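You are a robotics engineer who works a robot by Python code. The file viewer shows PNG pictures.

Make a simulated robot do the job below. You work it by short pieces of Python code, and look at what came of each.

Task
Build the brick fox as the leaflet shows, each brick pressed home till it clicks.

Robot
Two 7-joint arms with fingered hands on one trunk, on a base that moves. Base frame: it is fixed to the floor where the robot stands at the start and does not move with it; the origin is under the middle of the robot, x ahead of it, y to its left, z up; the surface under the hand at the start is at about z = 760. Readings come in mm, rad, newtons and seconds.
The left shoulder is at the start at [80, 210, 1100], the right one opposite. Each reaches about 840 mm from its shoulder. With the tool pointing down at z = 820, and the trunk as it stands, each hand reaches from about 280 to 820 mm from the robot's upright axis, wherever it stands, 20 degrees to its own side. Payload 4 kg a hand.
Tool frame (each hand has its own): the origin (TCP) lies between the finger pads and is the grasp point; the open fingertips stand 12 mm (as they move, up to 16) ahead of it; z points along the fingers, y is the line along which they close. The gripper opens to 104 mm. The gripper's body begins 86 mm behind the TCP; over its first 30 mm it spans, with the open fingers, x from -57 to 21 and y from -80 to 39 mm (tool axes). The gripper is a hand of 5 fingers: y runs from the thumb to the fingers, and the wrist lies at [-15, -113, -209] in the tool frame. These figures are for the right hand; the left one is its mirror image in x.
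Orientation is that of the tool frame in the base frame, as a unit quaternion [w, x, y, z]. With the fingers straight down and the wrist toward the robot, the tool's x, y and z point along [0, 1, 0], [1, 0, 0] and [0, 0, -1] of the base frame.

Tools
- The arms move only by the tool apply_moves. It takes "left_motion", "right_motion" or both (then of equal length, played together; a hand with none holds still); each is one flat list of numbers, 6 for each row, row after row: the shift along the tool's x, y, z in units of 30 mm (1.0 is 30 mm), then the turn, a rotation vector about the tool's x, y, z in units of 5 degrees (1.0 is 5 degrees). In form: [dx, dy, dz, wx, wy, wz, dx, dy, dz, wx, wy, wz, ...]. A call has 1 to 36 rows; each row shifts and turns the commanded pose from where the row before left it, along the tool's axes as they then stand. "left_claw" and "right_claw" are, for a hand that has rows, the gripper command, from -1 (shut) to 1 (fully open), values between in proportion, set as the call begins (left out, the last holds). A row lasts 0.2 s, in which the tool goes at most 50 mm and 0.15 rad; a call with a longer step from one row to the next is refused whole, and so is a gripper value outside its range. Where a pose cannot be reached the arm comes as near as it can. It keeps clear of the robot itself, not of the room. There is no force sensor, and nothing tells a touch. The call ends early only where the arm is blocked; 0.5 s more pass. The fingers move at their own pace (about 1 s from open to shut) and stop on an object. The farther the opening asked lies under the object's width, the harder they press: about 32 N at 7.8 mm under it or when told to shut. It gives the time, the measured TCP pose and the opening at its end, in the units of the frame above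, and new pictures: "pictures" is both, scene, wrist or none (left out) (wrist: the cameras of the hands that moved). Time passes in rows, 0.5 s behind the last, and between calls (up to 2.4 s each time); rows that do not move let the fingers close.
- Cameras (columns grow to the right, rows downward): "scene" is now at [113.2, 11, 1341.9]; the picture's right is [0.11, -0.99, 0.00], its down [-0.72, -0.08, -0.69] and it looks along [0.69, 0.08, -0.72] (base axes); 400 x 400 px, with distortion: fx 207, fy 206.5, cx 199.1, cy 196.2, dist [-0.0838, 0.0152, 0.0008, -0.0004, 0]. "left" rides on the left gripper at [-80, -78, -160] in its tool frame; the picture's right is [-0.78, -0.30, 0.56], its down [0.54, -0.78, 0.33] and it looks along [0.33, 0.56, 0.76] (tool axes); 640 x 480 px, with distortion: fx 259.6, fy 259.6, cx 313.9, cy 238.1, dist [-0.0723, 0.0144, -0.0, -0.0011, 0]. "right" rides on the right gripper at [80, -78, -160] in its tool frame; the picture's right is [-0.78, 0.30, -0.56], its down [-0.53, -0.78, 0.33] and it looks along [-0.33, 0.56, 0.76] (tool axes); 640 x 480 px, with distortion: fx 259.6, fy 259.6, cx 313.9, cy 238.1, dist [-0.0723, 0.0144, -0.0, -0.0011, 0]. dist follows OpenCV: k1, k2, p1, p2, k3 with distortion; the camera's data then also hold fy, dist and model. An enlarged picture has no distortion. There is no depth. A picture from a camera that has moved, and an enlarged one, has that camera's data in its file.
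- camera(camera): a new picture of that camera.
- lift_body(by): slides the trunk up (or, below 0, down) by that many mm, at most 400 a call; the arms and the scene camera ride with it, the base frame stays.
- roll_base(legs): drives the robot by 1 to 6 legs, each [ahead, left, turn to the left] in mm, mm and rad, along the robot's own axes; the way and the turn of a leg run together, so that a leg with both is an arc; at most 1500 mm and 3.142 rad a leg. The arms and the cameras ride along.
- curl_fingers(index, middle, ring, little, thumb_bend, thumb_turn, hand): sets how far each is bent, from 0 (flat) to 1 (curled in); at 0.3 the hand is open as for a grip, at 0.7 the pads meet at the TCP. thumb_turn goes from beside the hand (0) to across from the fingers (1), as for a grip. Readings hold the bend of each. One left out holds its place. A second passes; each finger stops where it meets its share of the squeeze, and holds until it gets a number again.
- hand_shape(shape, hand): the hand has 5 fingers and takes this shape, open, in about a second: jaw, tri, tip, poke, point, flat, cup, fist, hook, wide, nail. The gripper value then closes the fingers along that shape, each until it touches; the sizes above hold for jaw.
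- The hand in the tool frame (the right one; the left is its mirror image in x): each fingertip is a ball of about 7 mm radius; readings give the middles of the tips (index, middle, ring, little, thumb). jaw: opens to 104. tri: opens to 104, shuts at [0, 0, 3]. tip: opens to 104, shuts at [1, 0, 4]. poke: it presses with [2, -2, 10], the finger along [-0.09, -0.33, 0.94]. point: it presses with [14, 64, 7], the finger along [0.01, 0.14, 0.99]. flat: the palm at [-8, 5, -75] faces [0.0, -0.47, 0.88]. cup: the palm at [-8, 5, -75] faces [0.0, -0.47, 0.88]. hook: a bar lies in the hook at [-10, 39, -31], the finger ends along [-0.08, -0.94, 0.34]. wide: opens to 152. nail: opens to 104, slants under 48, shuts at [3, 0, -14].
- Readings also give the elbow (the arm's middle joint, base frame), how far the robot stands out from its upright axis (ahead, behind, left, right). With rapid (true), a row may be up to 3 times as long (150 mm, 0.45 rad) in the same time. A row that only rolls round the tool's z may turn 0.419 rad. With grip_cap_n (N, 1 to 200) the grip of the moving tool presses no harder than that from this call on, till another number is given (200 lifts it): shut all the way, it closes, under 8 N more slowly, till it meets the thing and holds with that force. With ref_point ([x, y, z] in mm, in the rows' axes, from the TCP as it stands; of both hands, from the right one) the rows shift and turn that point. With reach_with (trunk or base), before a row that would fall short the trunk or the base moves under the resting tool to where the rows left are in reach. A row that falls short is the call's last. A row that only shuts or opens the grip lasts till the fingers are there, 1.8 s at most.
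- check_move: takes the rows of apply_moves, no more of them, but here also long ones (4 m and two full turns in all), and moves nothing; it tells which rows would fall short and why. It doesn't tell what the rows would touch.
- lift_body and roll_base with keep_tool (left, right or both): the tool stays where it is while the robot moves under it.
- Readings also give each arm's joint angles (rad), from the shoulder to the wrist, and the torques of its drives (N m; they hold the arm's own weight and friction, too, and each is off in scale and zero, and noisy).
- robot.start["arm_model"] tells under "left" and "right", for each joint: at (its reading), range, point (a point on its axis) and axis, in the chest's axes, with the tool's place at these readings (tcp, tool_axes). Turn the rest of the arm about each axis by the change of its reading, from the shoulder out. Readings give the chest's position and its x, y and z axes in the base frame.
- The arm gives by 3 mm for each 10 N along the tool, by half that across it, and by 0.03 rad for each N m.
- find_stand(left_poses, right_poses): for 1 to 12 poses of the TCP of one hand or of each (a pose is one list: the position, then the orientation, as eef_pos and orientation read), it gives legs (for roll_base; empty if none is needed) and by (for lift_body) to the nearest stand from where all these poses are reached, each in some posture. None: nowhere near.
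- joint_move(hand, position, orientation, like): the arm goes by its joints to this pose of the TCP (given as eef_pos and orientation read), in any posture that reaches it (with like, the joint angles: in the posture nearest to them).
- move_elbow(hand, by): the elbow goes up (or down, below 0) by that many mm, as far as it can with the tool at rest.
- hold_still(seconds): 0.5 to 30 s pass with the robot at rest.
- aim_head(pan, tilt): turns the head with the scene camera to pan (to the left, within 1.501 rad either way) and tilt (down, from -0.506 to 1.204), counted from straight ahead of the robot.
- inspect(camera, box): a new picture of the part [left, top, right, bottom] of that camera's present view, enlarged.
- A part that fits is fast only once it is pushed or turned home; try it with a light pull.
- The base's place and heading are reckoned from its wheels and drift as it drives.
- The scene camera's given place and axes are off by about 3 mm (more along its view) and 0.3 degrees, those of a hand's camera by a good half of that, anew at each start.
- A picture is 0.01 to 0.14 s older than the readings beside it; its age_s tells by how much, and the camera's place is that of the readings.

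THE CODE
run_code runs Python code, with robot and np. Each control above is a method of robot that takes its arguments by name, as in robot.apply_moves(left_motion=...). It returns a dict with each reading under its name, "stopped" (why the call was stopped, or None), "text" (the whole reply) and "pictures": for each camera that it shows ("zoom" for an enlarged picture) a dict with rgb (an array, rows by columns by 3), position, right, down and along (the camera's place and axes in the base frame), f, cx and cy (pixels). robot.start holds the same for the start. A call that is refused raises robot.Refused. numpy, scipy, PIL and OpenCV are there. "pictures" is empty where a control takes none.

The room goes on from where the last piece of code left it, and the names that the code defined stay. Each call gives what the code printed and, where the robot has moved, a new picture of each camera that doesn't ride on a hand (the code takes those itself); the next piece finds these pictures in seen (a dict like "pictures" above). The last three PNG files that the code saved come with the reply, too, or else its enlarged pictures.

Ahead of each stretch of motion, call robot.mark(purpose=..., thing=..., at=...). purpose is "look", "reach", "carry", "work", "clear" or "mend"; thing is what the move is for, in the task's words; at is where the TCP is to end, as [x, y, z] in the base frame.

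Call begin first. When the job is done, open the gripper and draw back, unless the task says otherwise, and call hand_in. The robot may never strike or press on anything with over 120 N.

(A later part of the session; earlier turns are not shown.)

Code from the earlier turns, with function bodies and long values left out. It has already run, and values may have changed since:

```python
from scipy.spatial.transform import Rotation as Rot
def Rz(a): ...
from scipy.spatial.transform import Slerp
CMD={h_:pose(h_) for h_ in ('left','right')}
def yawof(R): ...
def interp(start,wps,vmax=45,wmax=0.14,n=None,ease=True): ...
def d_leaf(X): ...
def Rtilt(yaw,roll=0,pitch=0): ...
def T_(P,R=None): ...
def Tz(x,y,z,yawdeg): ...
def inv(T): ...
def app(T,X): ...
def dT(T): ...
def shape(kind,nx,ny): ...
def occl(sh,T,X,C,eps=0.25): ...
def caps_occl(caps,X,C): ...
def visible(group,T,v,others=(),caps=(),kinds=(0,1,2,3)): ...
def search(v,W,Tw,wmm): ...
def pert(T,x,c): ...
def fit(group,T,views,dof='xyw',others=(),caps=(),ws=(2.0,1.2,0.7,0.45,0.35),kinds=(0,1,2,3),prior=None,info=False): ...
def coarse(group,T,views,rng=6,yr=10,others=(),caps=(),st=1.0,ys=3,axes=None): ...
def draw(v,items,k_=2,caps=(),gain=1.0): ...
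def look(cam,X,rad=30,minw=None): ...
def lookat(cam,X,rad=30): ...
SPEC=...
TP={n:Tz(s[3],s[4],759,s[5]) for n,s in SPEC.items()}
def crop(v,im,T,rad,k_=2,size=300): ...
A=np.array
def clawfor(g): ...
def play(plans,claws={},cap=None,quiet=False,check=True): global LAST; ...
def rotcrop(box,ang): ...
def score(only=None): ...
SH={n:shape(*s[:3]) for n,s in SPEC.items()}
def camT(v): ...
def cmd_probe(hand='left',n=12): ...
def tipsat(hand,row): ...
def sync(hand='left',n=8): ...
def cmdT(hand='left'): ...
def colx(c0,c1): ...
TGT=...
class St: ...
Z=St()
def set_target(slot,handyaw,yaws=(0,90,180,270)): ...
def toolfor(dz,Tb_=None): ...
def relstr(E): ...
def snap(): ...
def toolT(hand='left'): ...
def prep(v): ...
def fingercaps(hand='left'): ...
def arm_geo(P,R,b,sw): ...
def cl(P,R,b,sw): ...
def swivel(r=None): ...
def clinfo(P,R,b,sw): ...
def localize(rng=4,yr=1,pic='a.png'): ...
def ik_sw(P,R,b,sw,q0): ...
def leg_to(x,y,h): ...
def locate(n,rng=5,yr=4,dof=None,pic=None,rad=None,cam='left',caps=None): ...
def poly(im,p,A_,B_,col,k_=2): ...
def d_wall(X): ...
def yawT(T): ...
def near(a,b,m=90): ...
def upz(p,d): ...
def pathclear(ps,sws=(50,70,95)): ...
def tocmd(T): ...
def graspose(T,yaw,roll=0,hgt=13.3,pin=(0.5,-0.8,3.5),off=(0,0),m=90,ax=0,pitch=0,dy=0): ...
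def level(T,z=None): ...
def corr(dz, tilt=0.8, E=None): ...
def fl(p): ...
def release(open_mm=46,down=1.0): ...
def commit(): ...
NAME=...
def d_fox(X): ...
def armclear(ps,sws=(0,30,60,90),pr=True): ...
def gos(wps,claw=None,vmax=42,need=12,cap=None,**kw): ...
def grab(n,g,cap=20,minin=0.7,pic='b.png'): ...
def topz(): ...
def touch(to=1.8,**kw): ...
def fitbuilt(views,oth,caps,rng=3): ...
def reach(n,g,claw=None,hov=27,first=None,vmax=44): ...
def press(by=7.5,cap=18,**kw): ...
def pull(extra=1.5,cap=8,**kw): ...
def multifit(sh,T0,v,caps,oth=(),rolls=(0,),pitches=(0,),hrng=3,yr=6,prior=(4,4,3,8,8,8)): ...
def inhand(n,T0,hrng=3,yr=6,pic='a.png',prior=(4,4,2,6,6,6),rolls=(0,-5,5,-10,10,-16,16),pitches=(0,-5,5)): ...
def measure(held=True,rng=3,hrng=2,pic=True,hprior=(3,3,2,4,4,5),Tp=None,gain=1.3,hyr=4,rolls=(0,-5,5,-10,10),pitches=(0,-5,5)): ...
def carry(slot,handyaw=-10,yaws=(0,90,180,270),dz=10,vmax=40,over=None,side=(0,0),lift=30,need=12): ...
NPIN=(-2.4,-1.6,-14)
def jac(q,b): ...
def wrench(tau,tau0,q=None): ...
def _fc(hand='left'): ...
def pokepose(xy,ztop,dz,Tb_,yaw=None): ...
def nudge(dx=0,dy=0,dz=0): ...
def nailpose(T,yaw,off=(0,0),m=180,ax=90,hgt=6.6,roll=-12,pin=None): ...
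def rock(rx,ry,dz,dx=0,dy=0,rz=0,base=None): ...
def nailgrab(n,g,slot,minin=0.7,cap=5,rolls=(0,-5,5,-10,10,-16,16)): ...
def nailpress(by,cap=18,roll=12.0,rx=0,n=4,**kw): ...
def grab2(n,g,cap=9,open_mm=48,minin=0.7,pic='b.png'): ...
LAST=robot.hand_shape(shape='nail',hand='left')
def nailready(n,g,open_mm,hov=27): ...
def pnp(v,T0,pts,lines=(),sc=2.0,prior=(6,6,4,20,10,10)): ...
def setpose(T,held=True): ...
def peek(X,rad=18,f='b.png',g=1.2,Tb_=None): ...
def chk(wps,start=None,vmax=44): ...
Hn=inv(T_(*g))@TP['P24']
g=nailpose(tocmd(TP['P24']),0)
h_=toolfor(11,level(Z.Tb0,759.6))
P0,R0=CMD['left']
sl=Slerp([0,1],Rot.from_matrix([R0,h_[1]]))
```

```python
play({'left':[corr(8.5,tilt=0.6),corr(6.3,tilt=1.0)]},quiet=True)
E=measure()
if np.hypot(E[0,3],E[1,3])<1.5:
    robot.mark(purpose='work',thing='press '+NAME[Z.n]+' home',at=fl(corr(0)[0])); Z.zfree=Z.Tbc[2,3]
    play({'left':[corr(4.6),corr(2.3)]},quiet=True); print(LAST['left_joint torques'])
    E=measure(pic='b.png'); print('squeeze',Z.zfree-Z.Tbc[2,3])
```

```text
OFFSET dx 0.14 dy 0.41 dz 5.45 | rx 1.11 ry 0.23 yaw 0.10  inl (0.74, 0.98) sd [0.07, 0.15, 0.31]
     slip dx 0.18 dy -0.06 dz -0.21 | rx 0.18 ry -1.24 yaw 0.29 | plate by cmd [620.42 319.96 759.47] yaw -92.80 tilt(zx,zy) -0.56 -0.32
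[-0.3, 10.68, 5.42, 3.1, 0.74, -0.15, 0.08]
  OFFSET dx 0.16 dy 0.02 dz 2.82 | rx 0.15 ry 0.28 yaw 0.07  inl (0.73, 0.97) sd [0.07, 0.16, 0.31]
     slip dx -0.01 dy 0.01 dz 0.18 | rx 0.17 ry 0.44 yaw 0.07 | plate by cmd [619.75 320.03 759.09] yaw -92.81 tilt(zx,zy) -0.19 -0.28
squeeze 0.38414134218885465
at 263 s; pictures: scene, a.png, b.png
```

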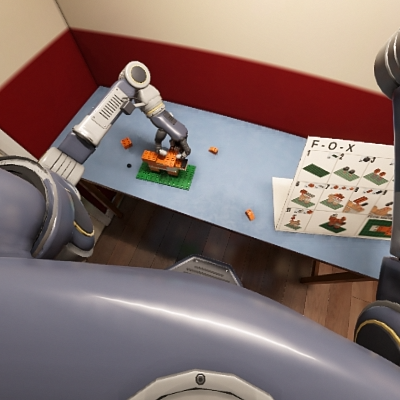

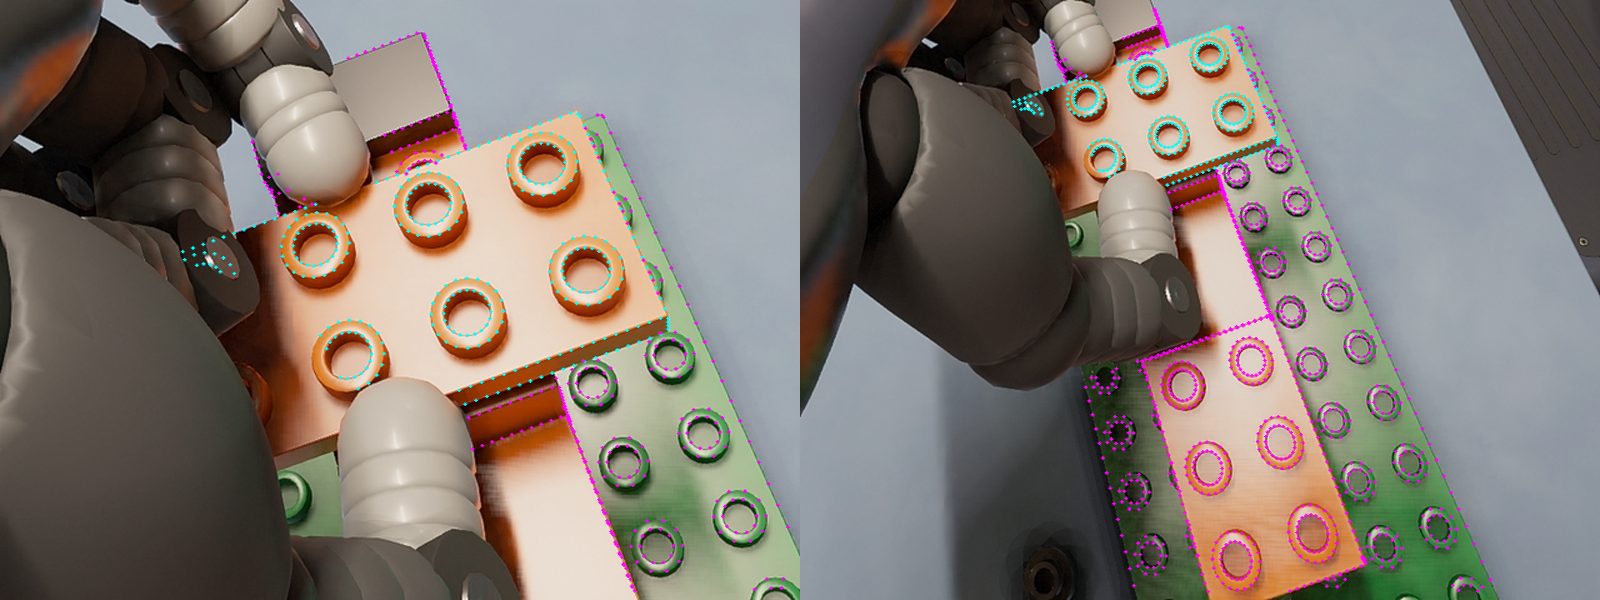

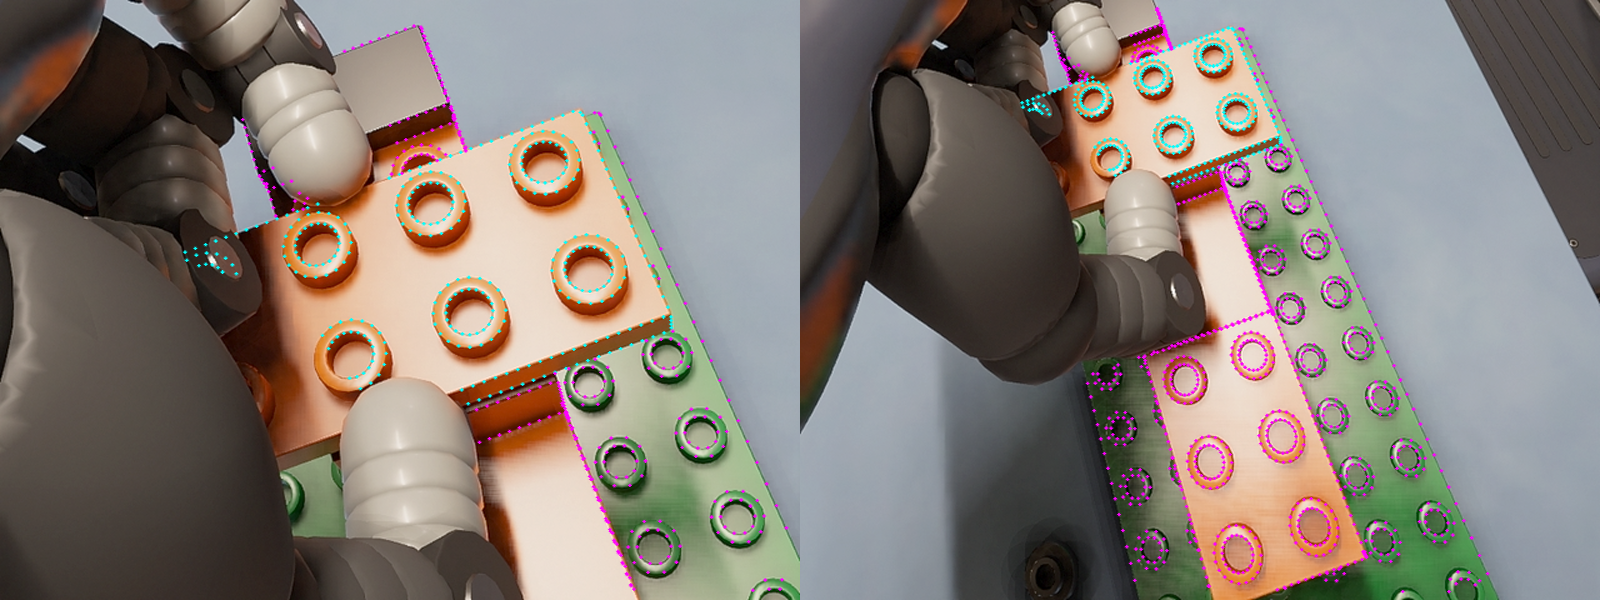

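```python
print(nailpress(12,cap=18,rx=-1.0,n=5))
v=peek([20,-10,96],rad=24)
```

```text
roll now 24.1 turn [12.9  1.2  0. ]
press, torques [-1.1, 5.7, 1.16, 1.67, -0.55, 0.34, 0.05]
  OFFSET dx 0.33 dy 0.13 dz -0.63 | rx 0.71 ry 0.06 yaw 0.40  inl (0.79, 0.95) sd [0.1, 0.18, 0.32]
     slip dx -0.22 dy -0.38 dz 1.94 | rx -1.32 ry 12.25 yaw 0.59 | plate by cmd [618.88 319.80 752.38] yaw -92.46 tilt(zx,zy) -0.26 -0.29
  squeeze of the arm 7.1 mm gap 25.6
True
at 264 s; pictures: scene, a.png, b.png
```

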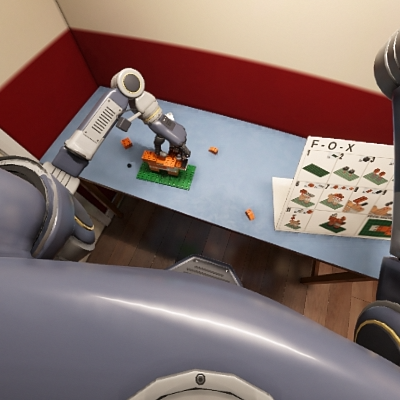

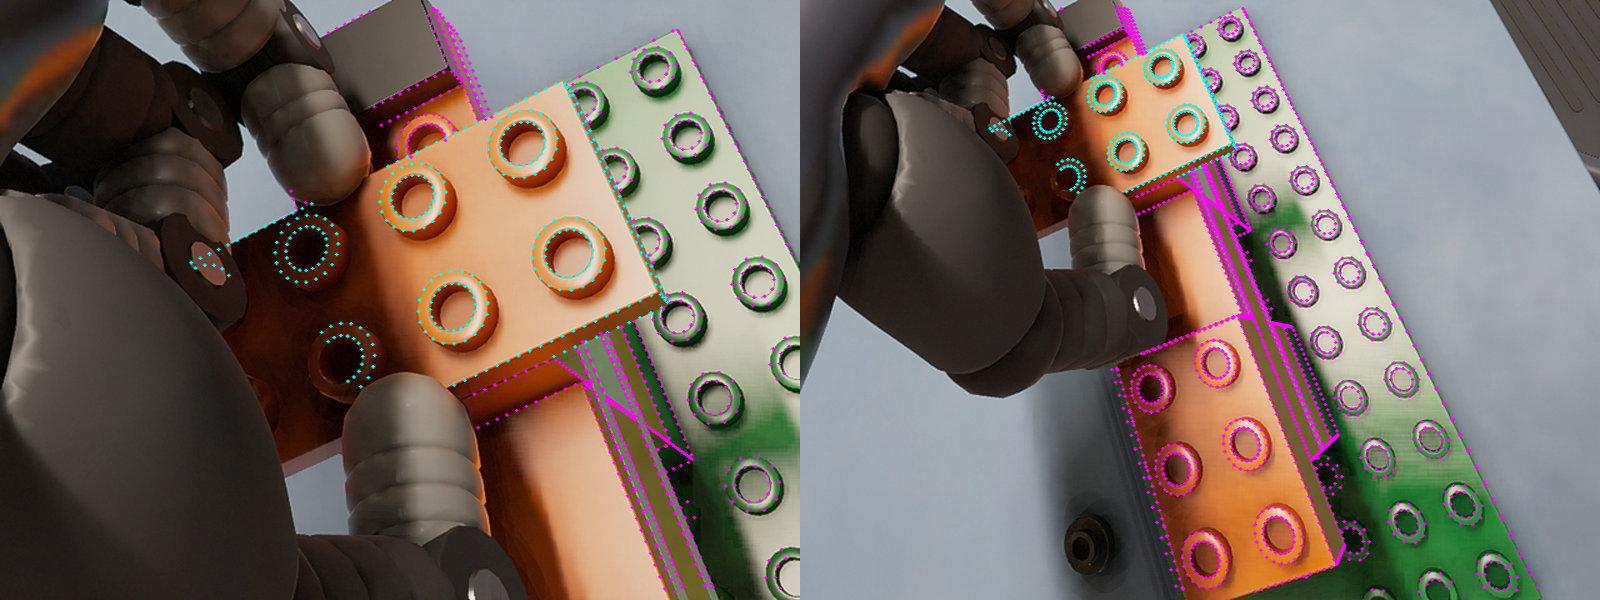

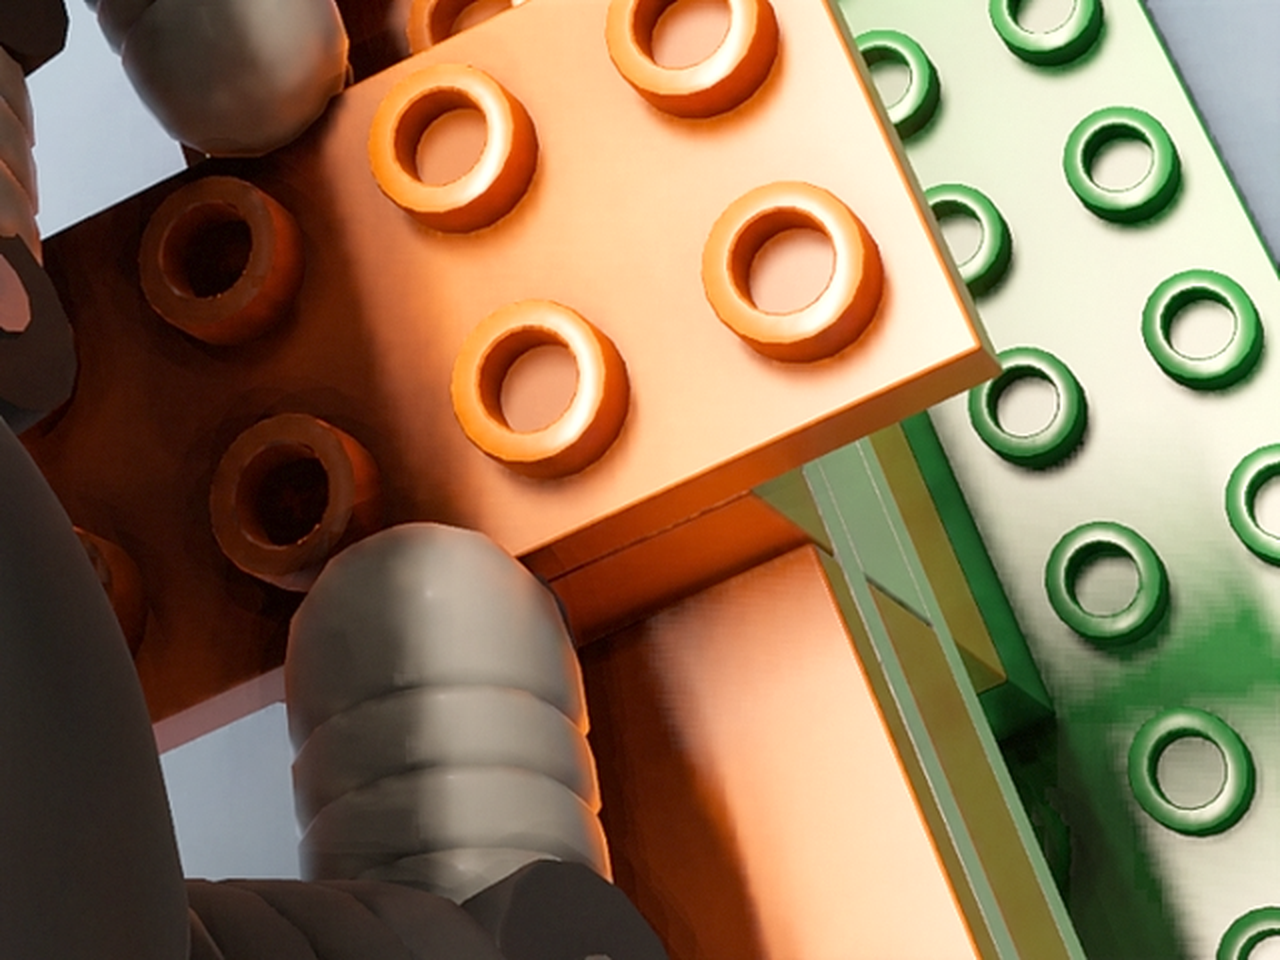

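```python
play({'left':[rock(-0.6,0,-1.2),rock(-1.2,0,-2.4)]},quiet=True); print(LAST['left_joint torques'])
E=measure(hrng=3,pic=False)
ok=pull(extra=1.0,cap=8); print(ok, LAST['left_joint torques'],LAST['left_finger_gap'])
v=peek([20,-10,96],rad=24)
print({k:(np.shape(x) if hasattr(x,'shape') else x) for k,x in SH['E1'].items()}, SPEC['E1'], SPEC['S1'])
```

```text
[-1.18, 5.17, 0.52, 1.24, -0.85, 0.31, 0.02]
  OFFSET dx 0.27 dy 0.04 dz -0.58 | rx 0.32 ry 0.09 yaw 0.25  inl (0.79, 0.96) sd [0.09, 0.17, 0.31]
     slip dx -0.70 dy -0.23 dz 1.46 | rx 0.18 ry -0.63 yaw 0.02 | plate by cmd [617.89 319.82 751.47] yaw -92.30 tilt(zx,zy) -0.09 -0.46
pull
  OFFSET dx 0.14 dy -0.03 dz -0.32 | rx 0.27 ry 0.27 yaw 0.21  inl (0.8, 0.97) sd [0.08, 0.17, 0.31]
     slip dx -0.27 dy 0.11 dz -1.35 | rx 0.01 ry -0.29 yaw -0.28 | plate by cmd [618.39 319.50 758.77] yaw -92.53 tilt(zx,zy) -0.43 -0.27
True [-0.53, 8.82, 4.58, 3.69, 0.84, 0.03, 0.2] 25.0
{'P': (120, 3), 'T': (120, 3), 'K': (120,), 'N': (26, 3), 'D': (26,), 'studs': (1, 2), 'h': 6.15, 'a': 7.75, 'b': 7.75, 'kind': 'round'} ('round', 1, 1, 691, 373, 0) ('slope', 2, 1, 738, 176, 72)
at 266 s; pictures: scene, a.png, b.png
```

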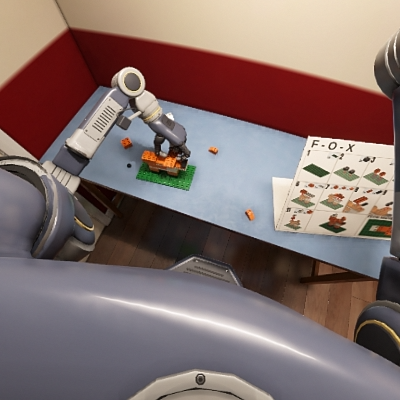

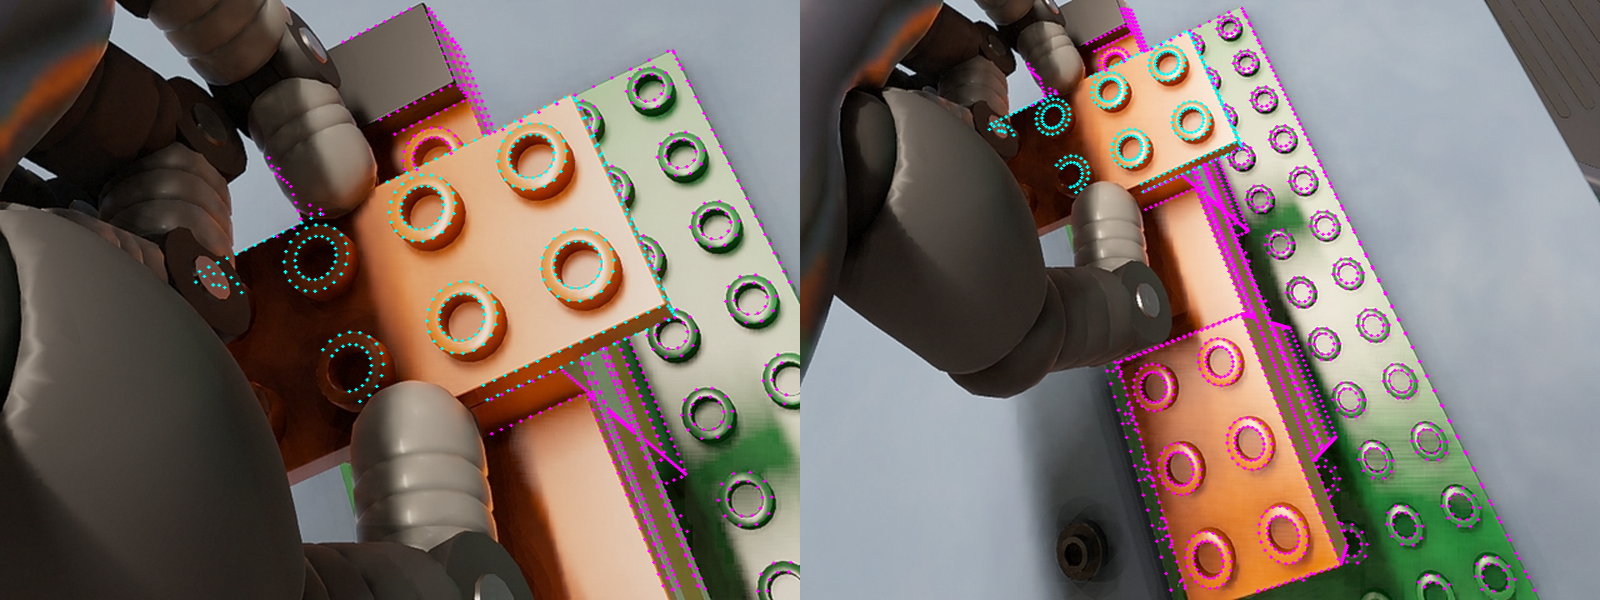

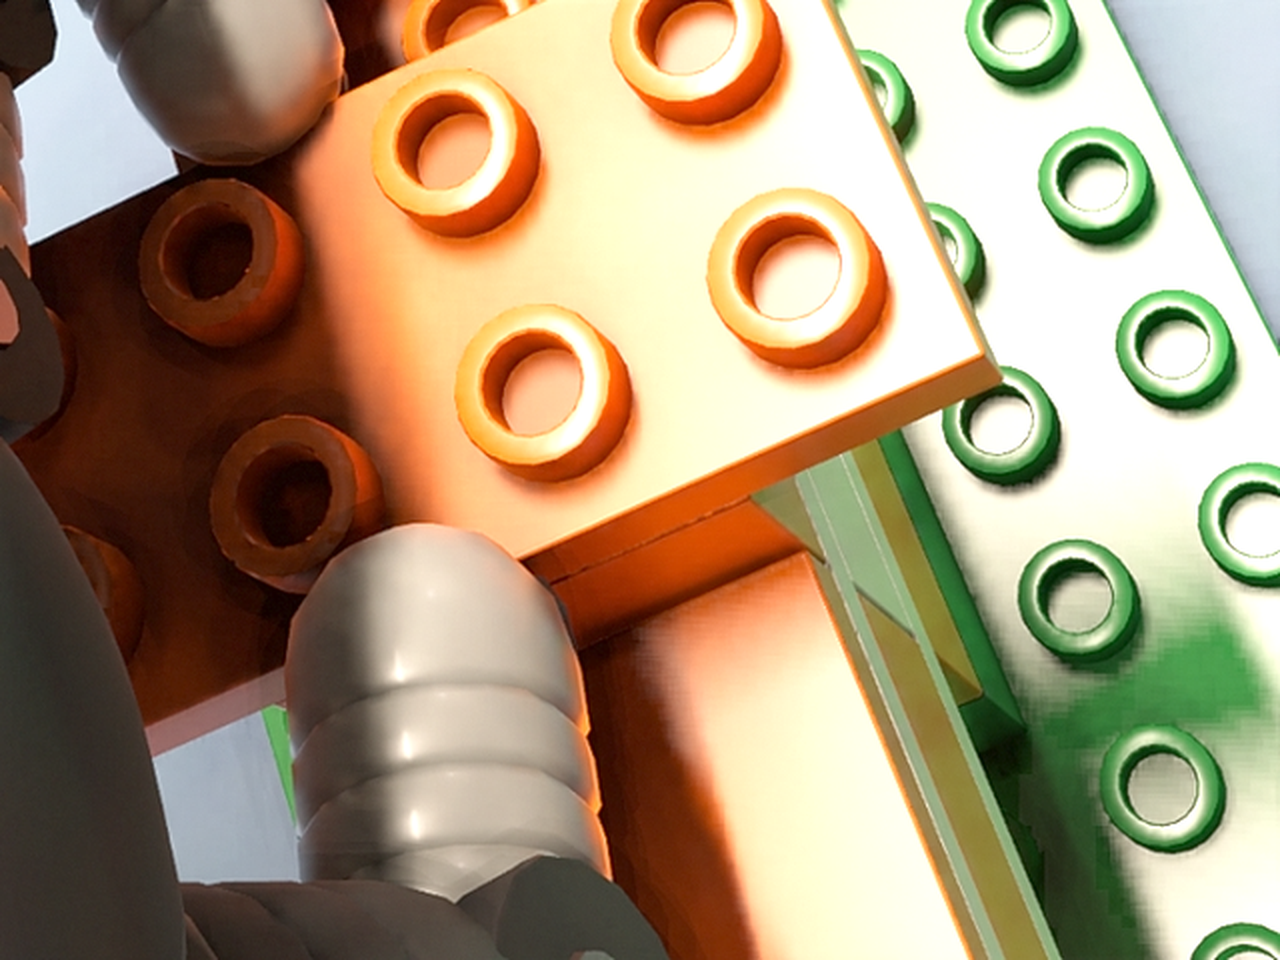

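```python
release(42,down=0.5); commit()
def roundpose(T,yaw,hgt=6.6,pin=NPIN,roll=-12):
    R=Rtilt(yaw,roll,-1.0); return (T[:3,3]+[0,0,hgt]-R@A(pin),R)
g=roundpose(TP['E1'],-52)
robot.mark(purpose='reach',thing=NAME['E1'],at=fl(g[0]))
P0,R0=CMD['left']; sl=Slerp([0,1],Rot.from_matrix([R0,g[1]]))
play({'left':[(P0+[0,0,9],R0),(P0+[2,0,22],R0)]},quiet=True) if False else None
ps=interp(CMD['left'],[(P0+[1,0,26],R0),(P0+[58,24,26],sl(0.5).as_matrix()),(g[0]+[6,-8,72],sl(0.92).as_matrix()),upz(g,30)],vmax=36); armclear(ps)
print([p[0].round(0).tolist() for p in ps])
```

```text
clear fox/leaflet/wall/left wall [ 60. 293. 185. 165.]
[[618.0, 285.0, 873.0], [628.0, 288.0, 875.0], [657.0, 299.0, 875.0], [678.0, 313.0, 875.0], [692.0, 340.0, 854.0], [698.0, 362.0, 823.0], [695.0, 368.0, 796.0], [692.0, 369.0, 781.0]]
at 268 s; pictures: scene
```

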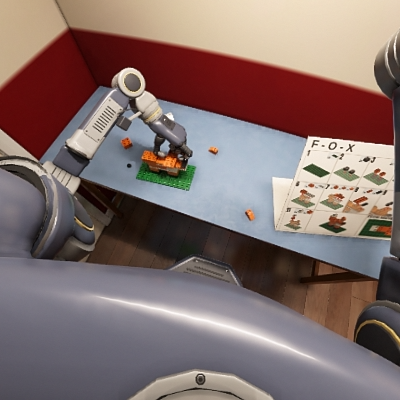

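```python
play({'left':ps}); snap()
TP['E1']=locate('E1',rng=8,dof='xy',pic='a.png',rad=24)
T=locate('E1',rng=1,dof='xyz',rad=24)
print(np.array(LAST['left_fingertips'])[[0,4]])
```

```text
left t 270.0 P [692.9 370.7 781.6] yaw -52.0 P-cmd [1.  1.3 0.2] rot err [-0.3   0.26  0.04] gap 42.0 stopped None 
   q [1.152, 0.756, -1.108, 1.258, 1.316, -1.396, -0.908] elbow [363.5, 500.7, 944.2] chest z 1168.9
E1 [692.84 369.17 759.00] yaw 0.00 tilt(zx,zy) 0.00 0.00 inl 0.97 n 102 moved [ 1.7 -2.   0. ]
E1 [693.07 369.10 758.59] yaw 0.00 tilt(zx,zy) 0.00 0.00 inl 0.99 n 102 moved [ 0.2 -0.1 -0.4]
[[ -1.1  28.4 -14.1]
 [ -2.  -29.6 -15. ]]
at 270 s; pictures: scene, a.png
```

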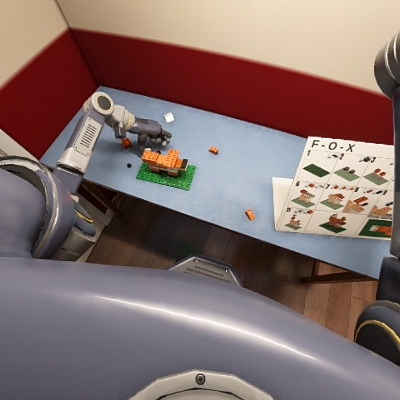

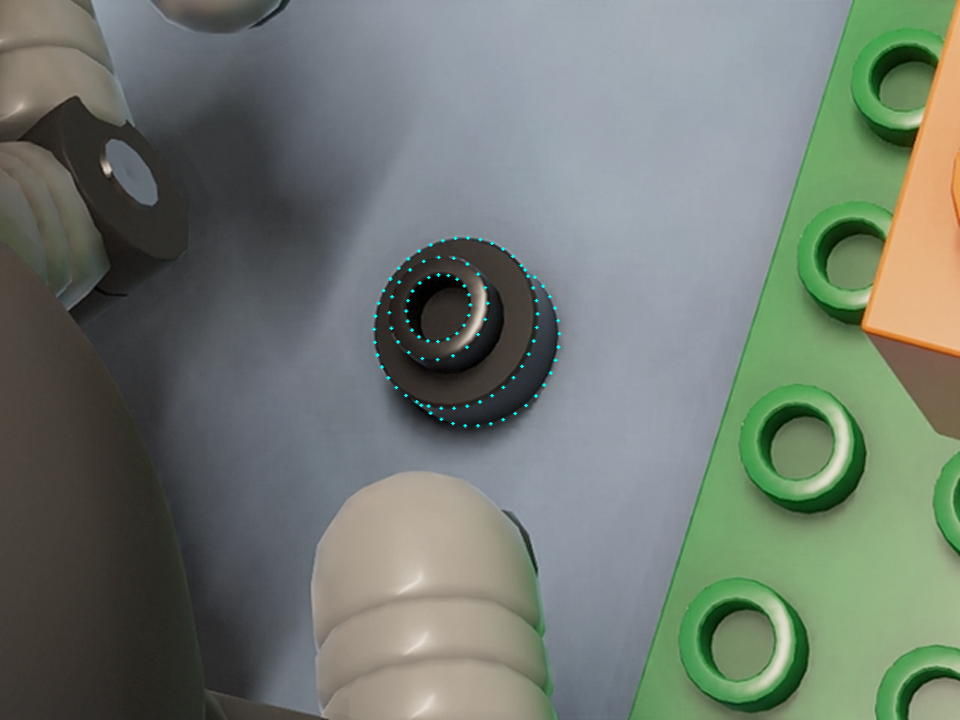

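```python
g=roundpose(tocmd(TP['E1']),-52)
play({'left':[upz(g,20),upz(g,12),upz(g,9)]},{'left':clawfor(27)},quiet=True); snap()
print(LAST['left_finger_gap'],np.array(LAST['left_fingertips'])[[0,4]])
TP['E1']=locate('E1',rng=3,dof='xy',pic='a.png',rad=24)
tp=app(Z.tT,np.array(LAST['left_fingertips'])[[0,4]]); print('tips rel. part (hand-yaw frame)',((tp-TP['E1'][:3,3])@Rz(np.radians(-52))).round(1))
```

```text
28.3 [[ -2.4  20.6 -14. ]
 [ -2.3 -21.9 -15.6]]
E1 [692.50 369.13 759.00] yaw 0.00 tilt(zx,zy) 0.00 0.00 inl 0.99 n 93 moved [-0.3 -0.   0. ]
tips rel. part (hand-yaw frame) [[ 22.7  -0.6  16.8]
 [-19.9  -0.   17.6]]
at 271 s; pictures: scene, a.png
```

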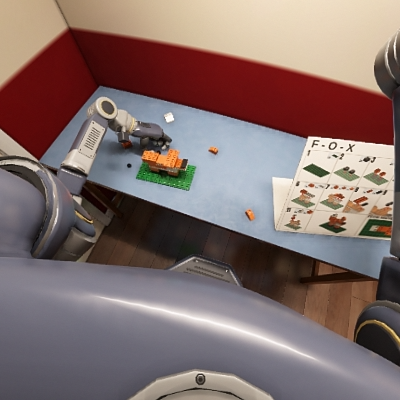

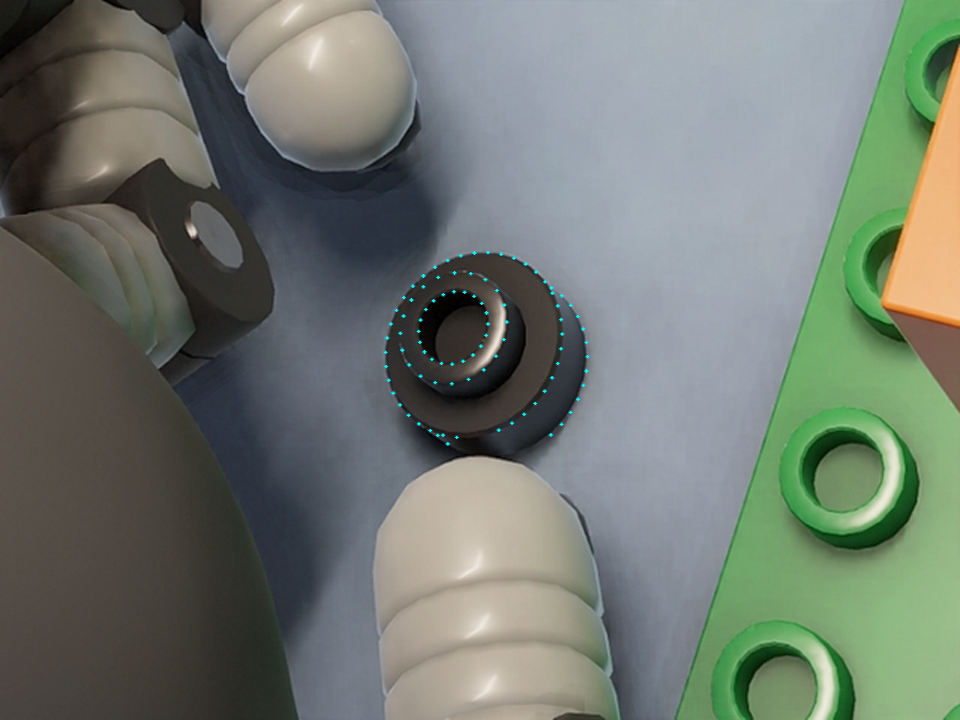

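```python
def roundgrab(n,g,slot,minin=0.6):
    Tw=tocmd(TP[n]); d=CMD['left'][0][2]-g[0][2]
    play({'left':[upz(g,d*0.45),upz(g,1.2),g]},quiet=True)
    play({'left':[g]},{'left':-1},cap=5); print('gap',LAST['left_finger_gap'])
    assert inhand(n,Tw,pic='a.png',hrng=4,rolls=(0,-6,6),pitches=(0,-6,6))>minin
    robot.mark(purpose='carry',thing=NAME[n]+' to its place on the fox',at=fl(app(Z.Tb0,TGT[slot])))
    play({'left':[upz(g,8),upz(g,16),upz(g,24)]},quiet=True)
    assert inhand(n,cmdT()@Z.H,pic='b.png',hrng=4,prior=(4,4,2,10,10,10))>minin; print('gap',LAST['left_finger_gap'])
g=(CMD['left'][0]+[0,0,-10.3]+Rz(np.radians(-52))@A([0,0.3,0]),CMD['left'][1])
roundgrab('E1',g,'eyeA')
```

```text
left t 273.7 P [692.9 369.2 753.1] yaw -52.1 P-cmd [-1.3  0.4  1.7] rot err [-0.21  0.3  -0.08] gap 10.6 stopped None 
   q [1.133, 0.724, -1.108, 1.19, 1.299, -1.353, -0.972] elbow [367.5, 493.2, 938.9] chest z 1168.9
gap 10.6
  held [691.25 370.37 760.36] yaw 0.08 tilt(zx,zy) 0.10 -0.62 inl 1.0 in tool [-1.88 -2.34 -6.97] tips [[-4.0, 11.0, -14.1], [7.4, -3.7, -52.4], [-3.1, -14.2, -15.6]]
  held [690.42 369.75 782.75] yaw 1.36 tilt(zx,zy) -1.58 6.29 inl 0.95 in tool [-2.63 -2.92 -5.41] tips [[-2.9, 11.3, -14.1], [8.5, -2.8, -54.4], [-2.4, -15.0, -15.2]]
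gap 10.2
at 275 s; pictures: scene, a.png, b.png
```

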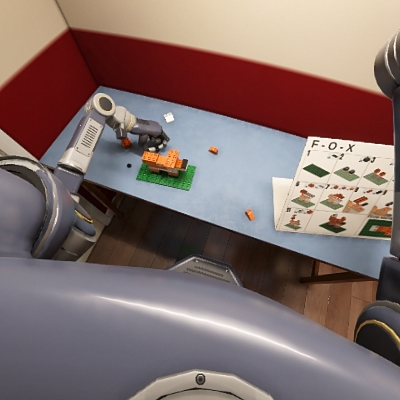

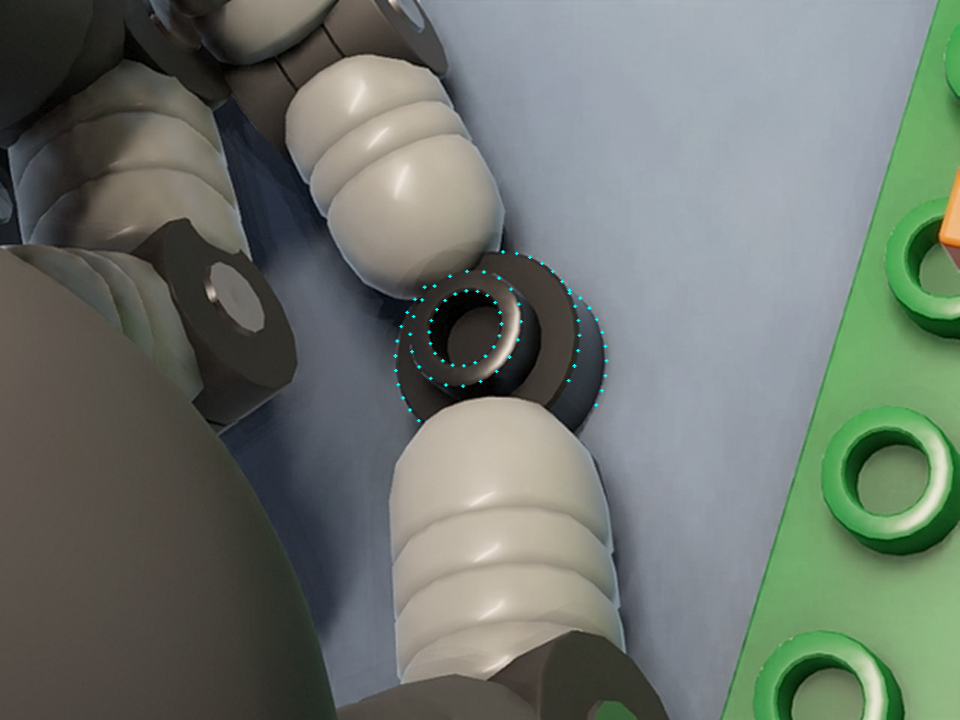

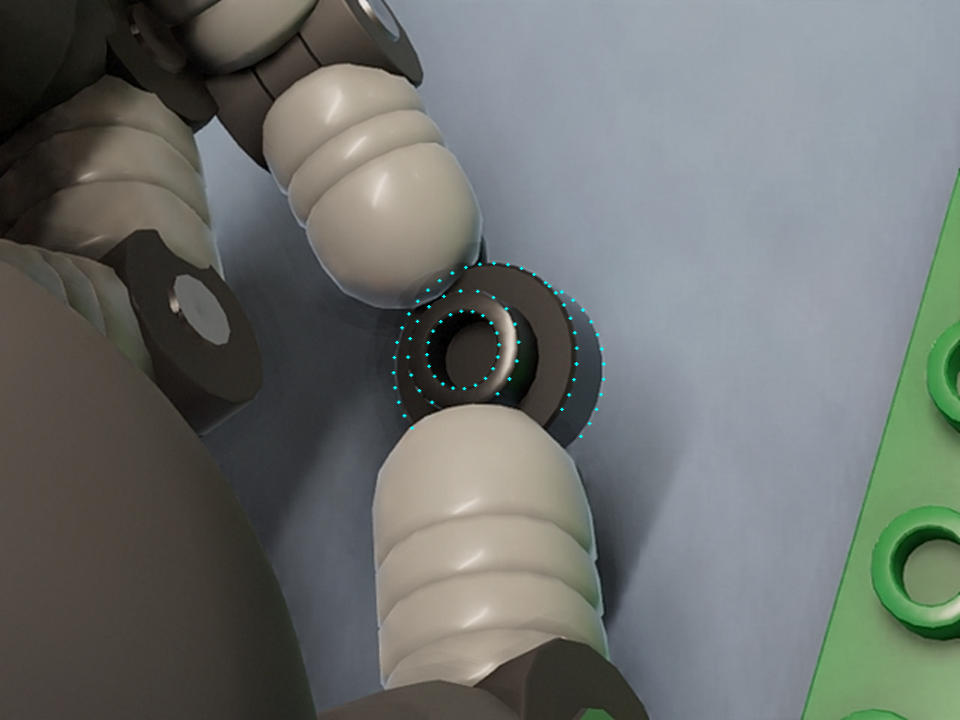

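```python
Z.Tb=Z.Tb0.copy(); set_target('eyeA',-50,range(0,360,2)); h_=toolfor(10,level(Z.Tb0,759.6)); print(h_[0],yawof(h_[1]))
P0,R0=CMD['left']; sl=Slerp([0,1],Rot.from_matrix([R0,h_[1]]))
gos([(P0+[2,-6,50],sl(0.2).as_matrix()),(h_[0]+[48,44,16],sl(0.7).as_matrix()),(h_[0]+[5,5,15],h_[1]),h_],vmax=36,need=20)
kwE=dict(hprior=(3,3,1.0,4,4,4),rolls=(0,-6,6),pitches=(0,-6,6),gain=1.4)
E=measure(**kwE)
```

```text
[627.4425924  278.40623166 865.98785144] -49.778419526625186
  clear fox/leaflet/wall/left wall [ 70. 302. 187. 155.]
left t 276.6 P [627.2 277.  866.1] yaw -49.7 P-cmd [-0.2 -1.4  0.1] rot err [-0.24 -0.02  0.07] gap 9.2 stopped None 
   q [1.182, 0.752, -1.227, 1.82, 1.148, -1.524, -0.326] elbow [360.3, 503.4, 947.7] chest z 1169.1
  OFFSET dx 1.00 dy 2.31 dz 9.57 | rx -0.62 ry -0.02 yaw -1.05  inl (0.81, 1.0) sd [0.44, 0.22, 0.81]
     slip dx 0.22 dy -0.34 dz -0.55 | rx 0.53 ry 0.35 yaw 0.00 | plate by cmd [616.08 321.09 759.81] yaw -91.48 tilt(zx,zy) -0.24 -0.50
at 277 s; pictures: scene, a.png
```

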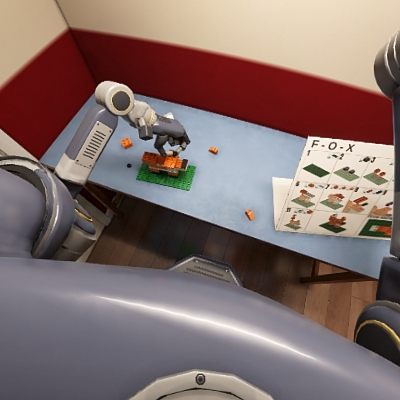

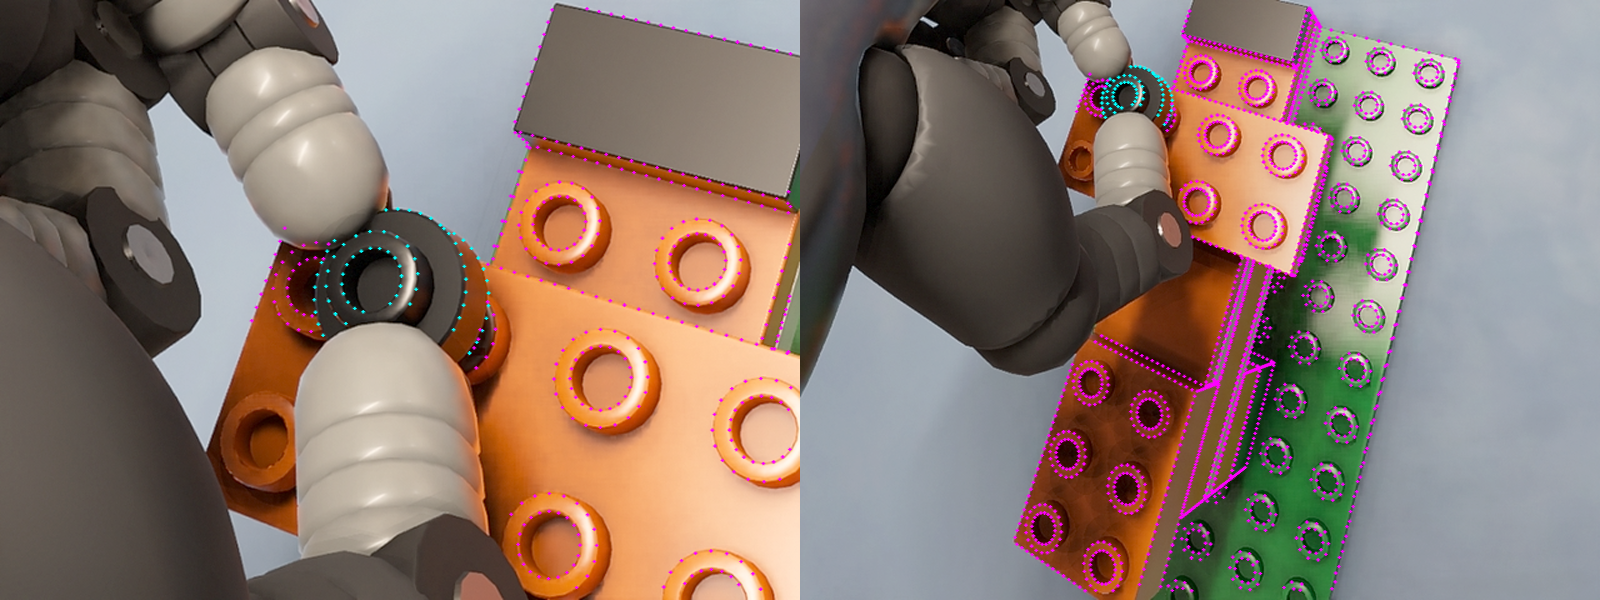

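```python
play({'left':[corr(7.6),corr(5.4)]},quiet=True)
E=measure(**kwE); print(Z.H[:3,3].round(2),np.array(LAST['left_fingertips'])[[0,4]])
v=peek([40,8,106],rad=16)
```

```text
OFFSET dx -0.46 dy 0.22 dz 5.32 | rx 0.21 ry -0.73 yaw -1.03  inl (0.82, 0.97) sd [0.44, 0.21, 0.8]
     slip dx 0.08 dy -0.13 dz -0.29 | rx -0.87 ry -0.36 yaw -0.00 | plate by cmd [616.12 320.29 759.52] yaw -91.50 tilt(zx,zy) -0.34 -0.40
[-2.54 -2.3  -4.63] [[ -3.1  11.4 -13.1]
 [ -3.2 -14.  -15.3]]
at 277 s; pictures: scene, a.png, b.png
```

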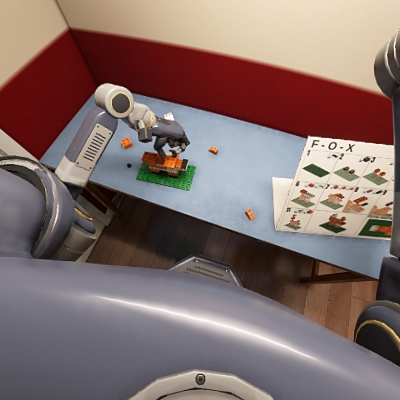

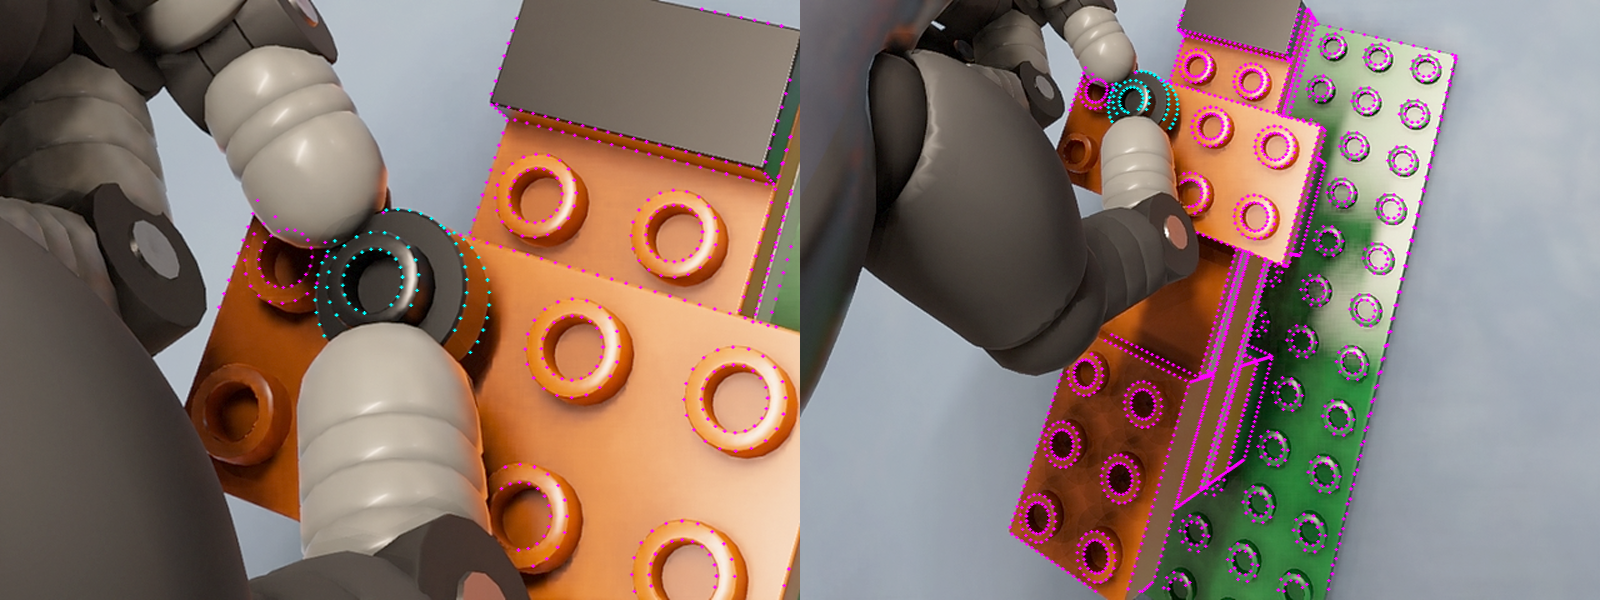

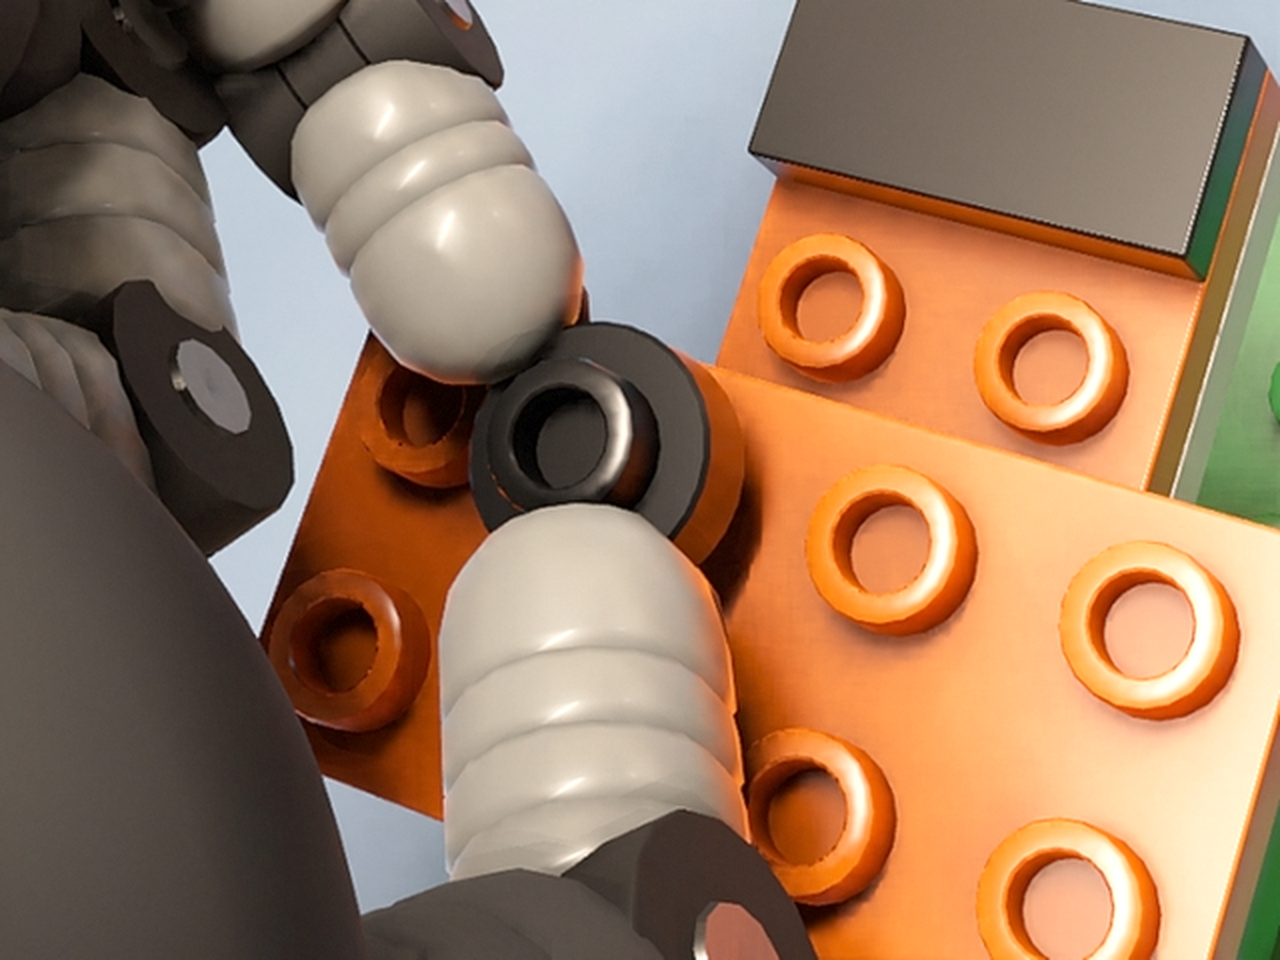

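```python
robot.mark(purpose='work',thing='press '+NAME[Z.n]+' home',at=fl(corr(0)[0])); Z.zfree=Z.Tbc[2,3]; print(LAST['left_joint torques'])
play({'left':[corr(4.2),corr(2.0)]},quiet=True); print(LAST['left_joint torques'])
E=measure(**kwE); print('squeeze',Z.zfree-Z.Tbc[2,3],Z.H[:3,3].round(2))
v=peek([40,8,106],rad=16)
```

```text
[-1.4, 7.28, 4.66, 4.35, 0.48, 0.7, 0.22]
[-0.9, 7.3, 3.95, 3.92, 0.51, 0.19, 0.14]
  OFFSET dx -0.03 dy -0.14 dz 2.82 | rx 1.40 ry -0.82 yaw -1.01  inl (0.83, 0.97) sd [0.43, 0.21, 0.79]
     slip dx 0.28 dy -0.24 dz -0.18 | rx -0.62 ry -1.30 yaw 0.00 | plate by cmd [616.53 320.35 758.65] yaw -91.52 tilt(zx,zy) -0.33 -0.58
squeeze 0.8674335736485546 [-2.44 -1.93 -4.5 ]
at 278 s; pictures: scene, a.png, b.png
```

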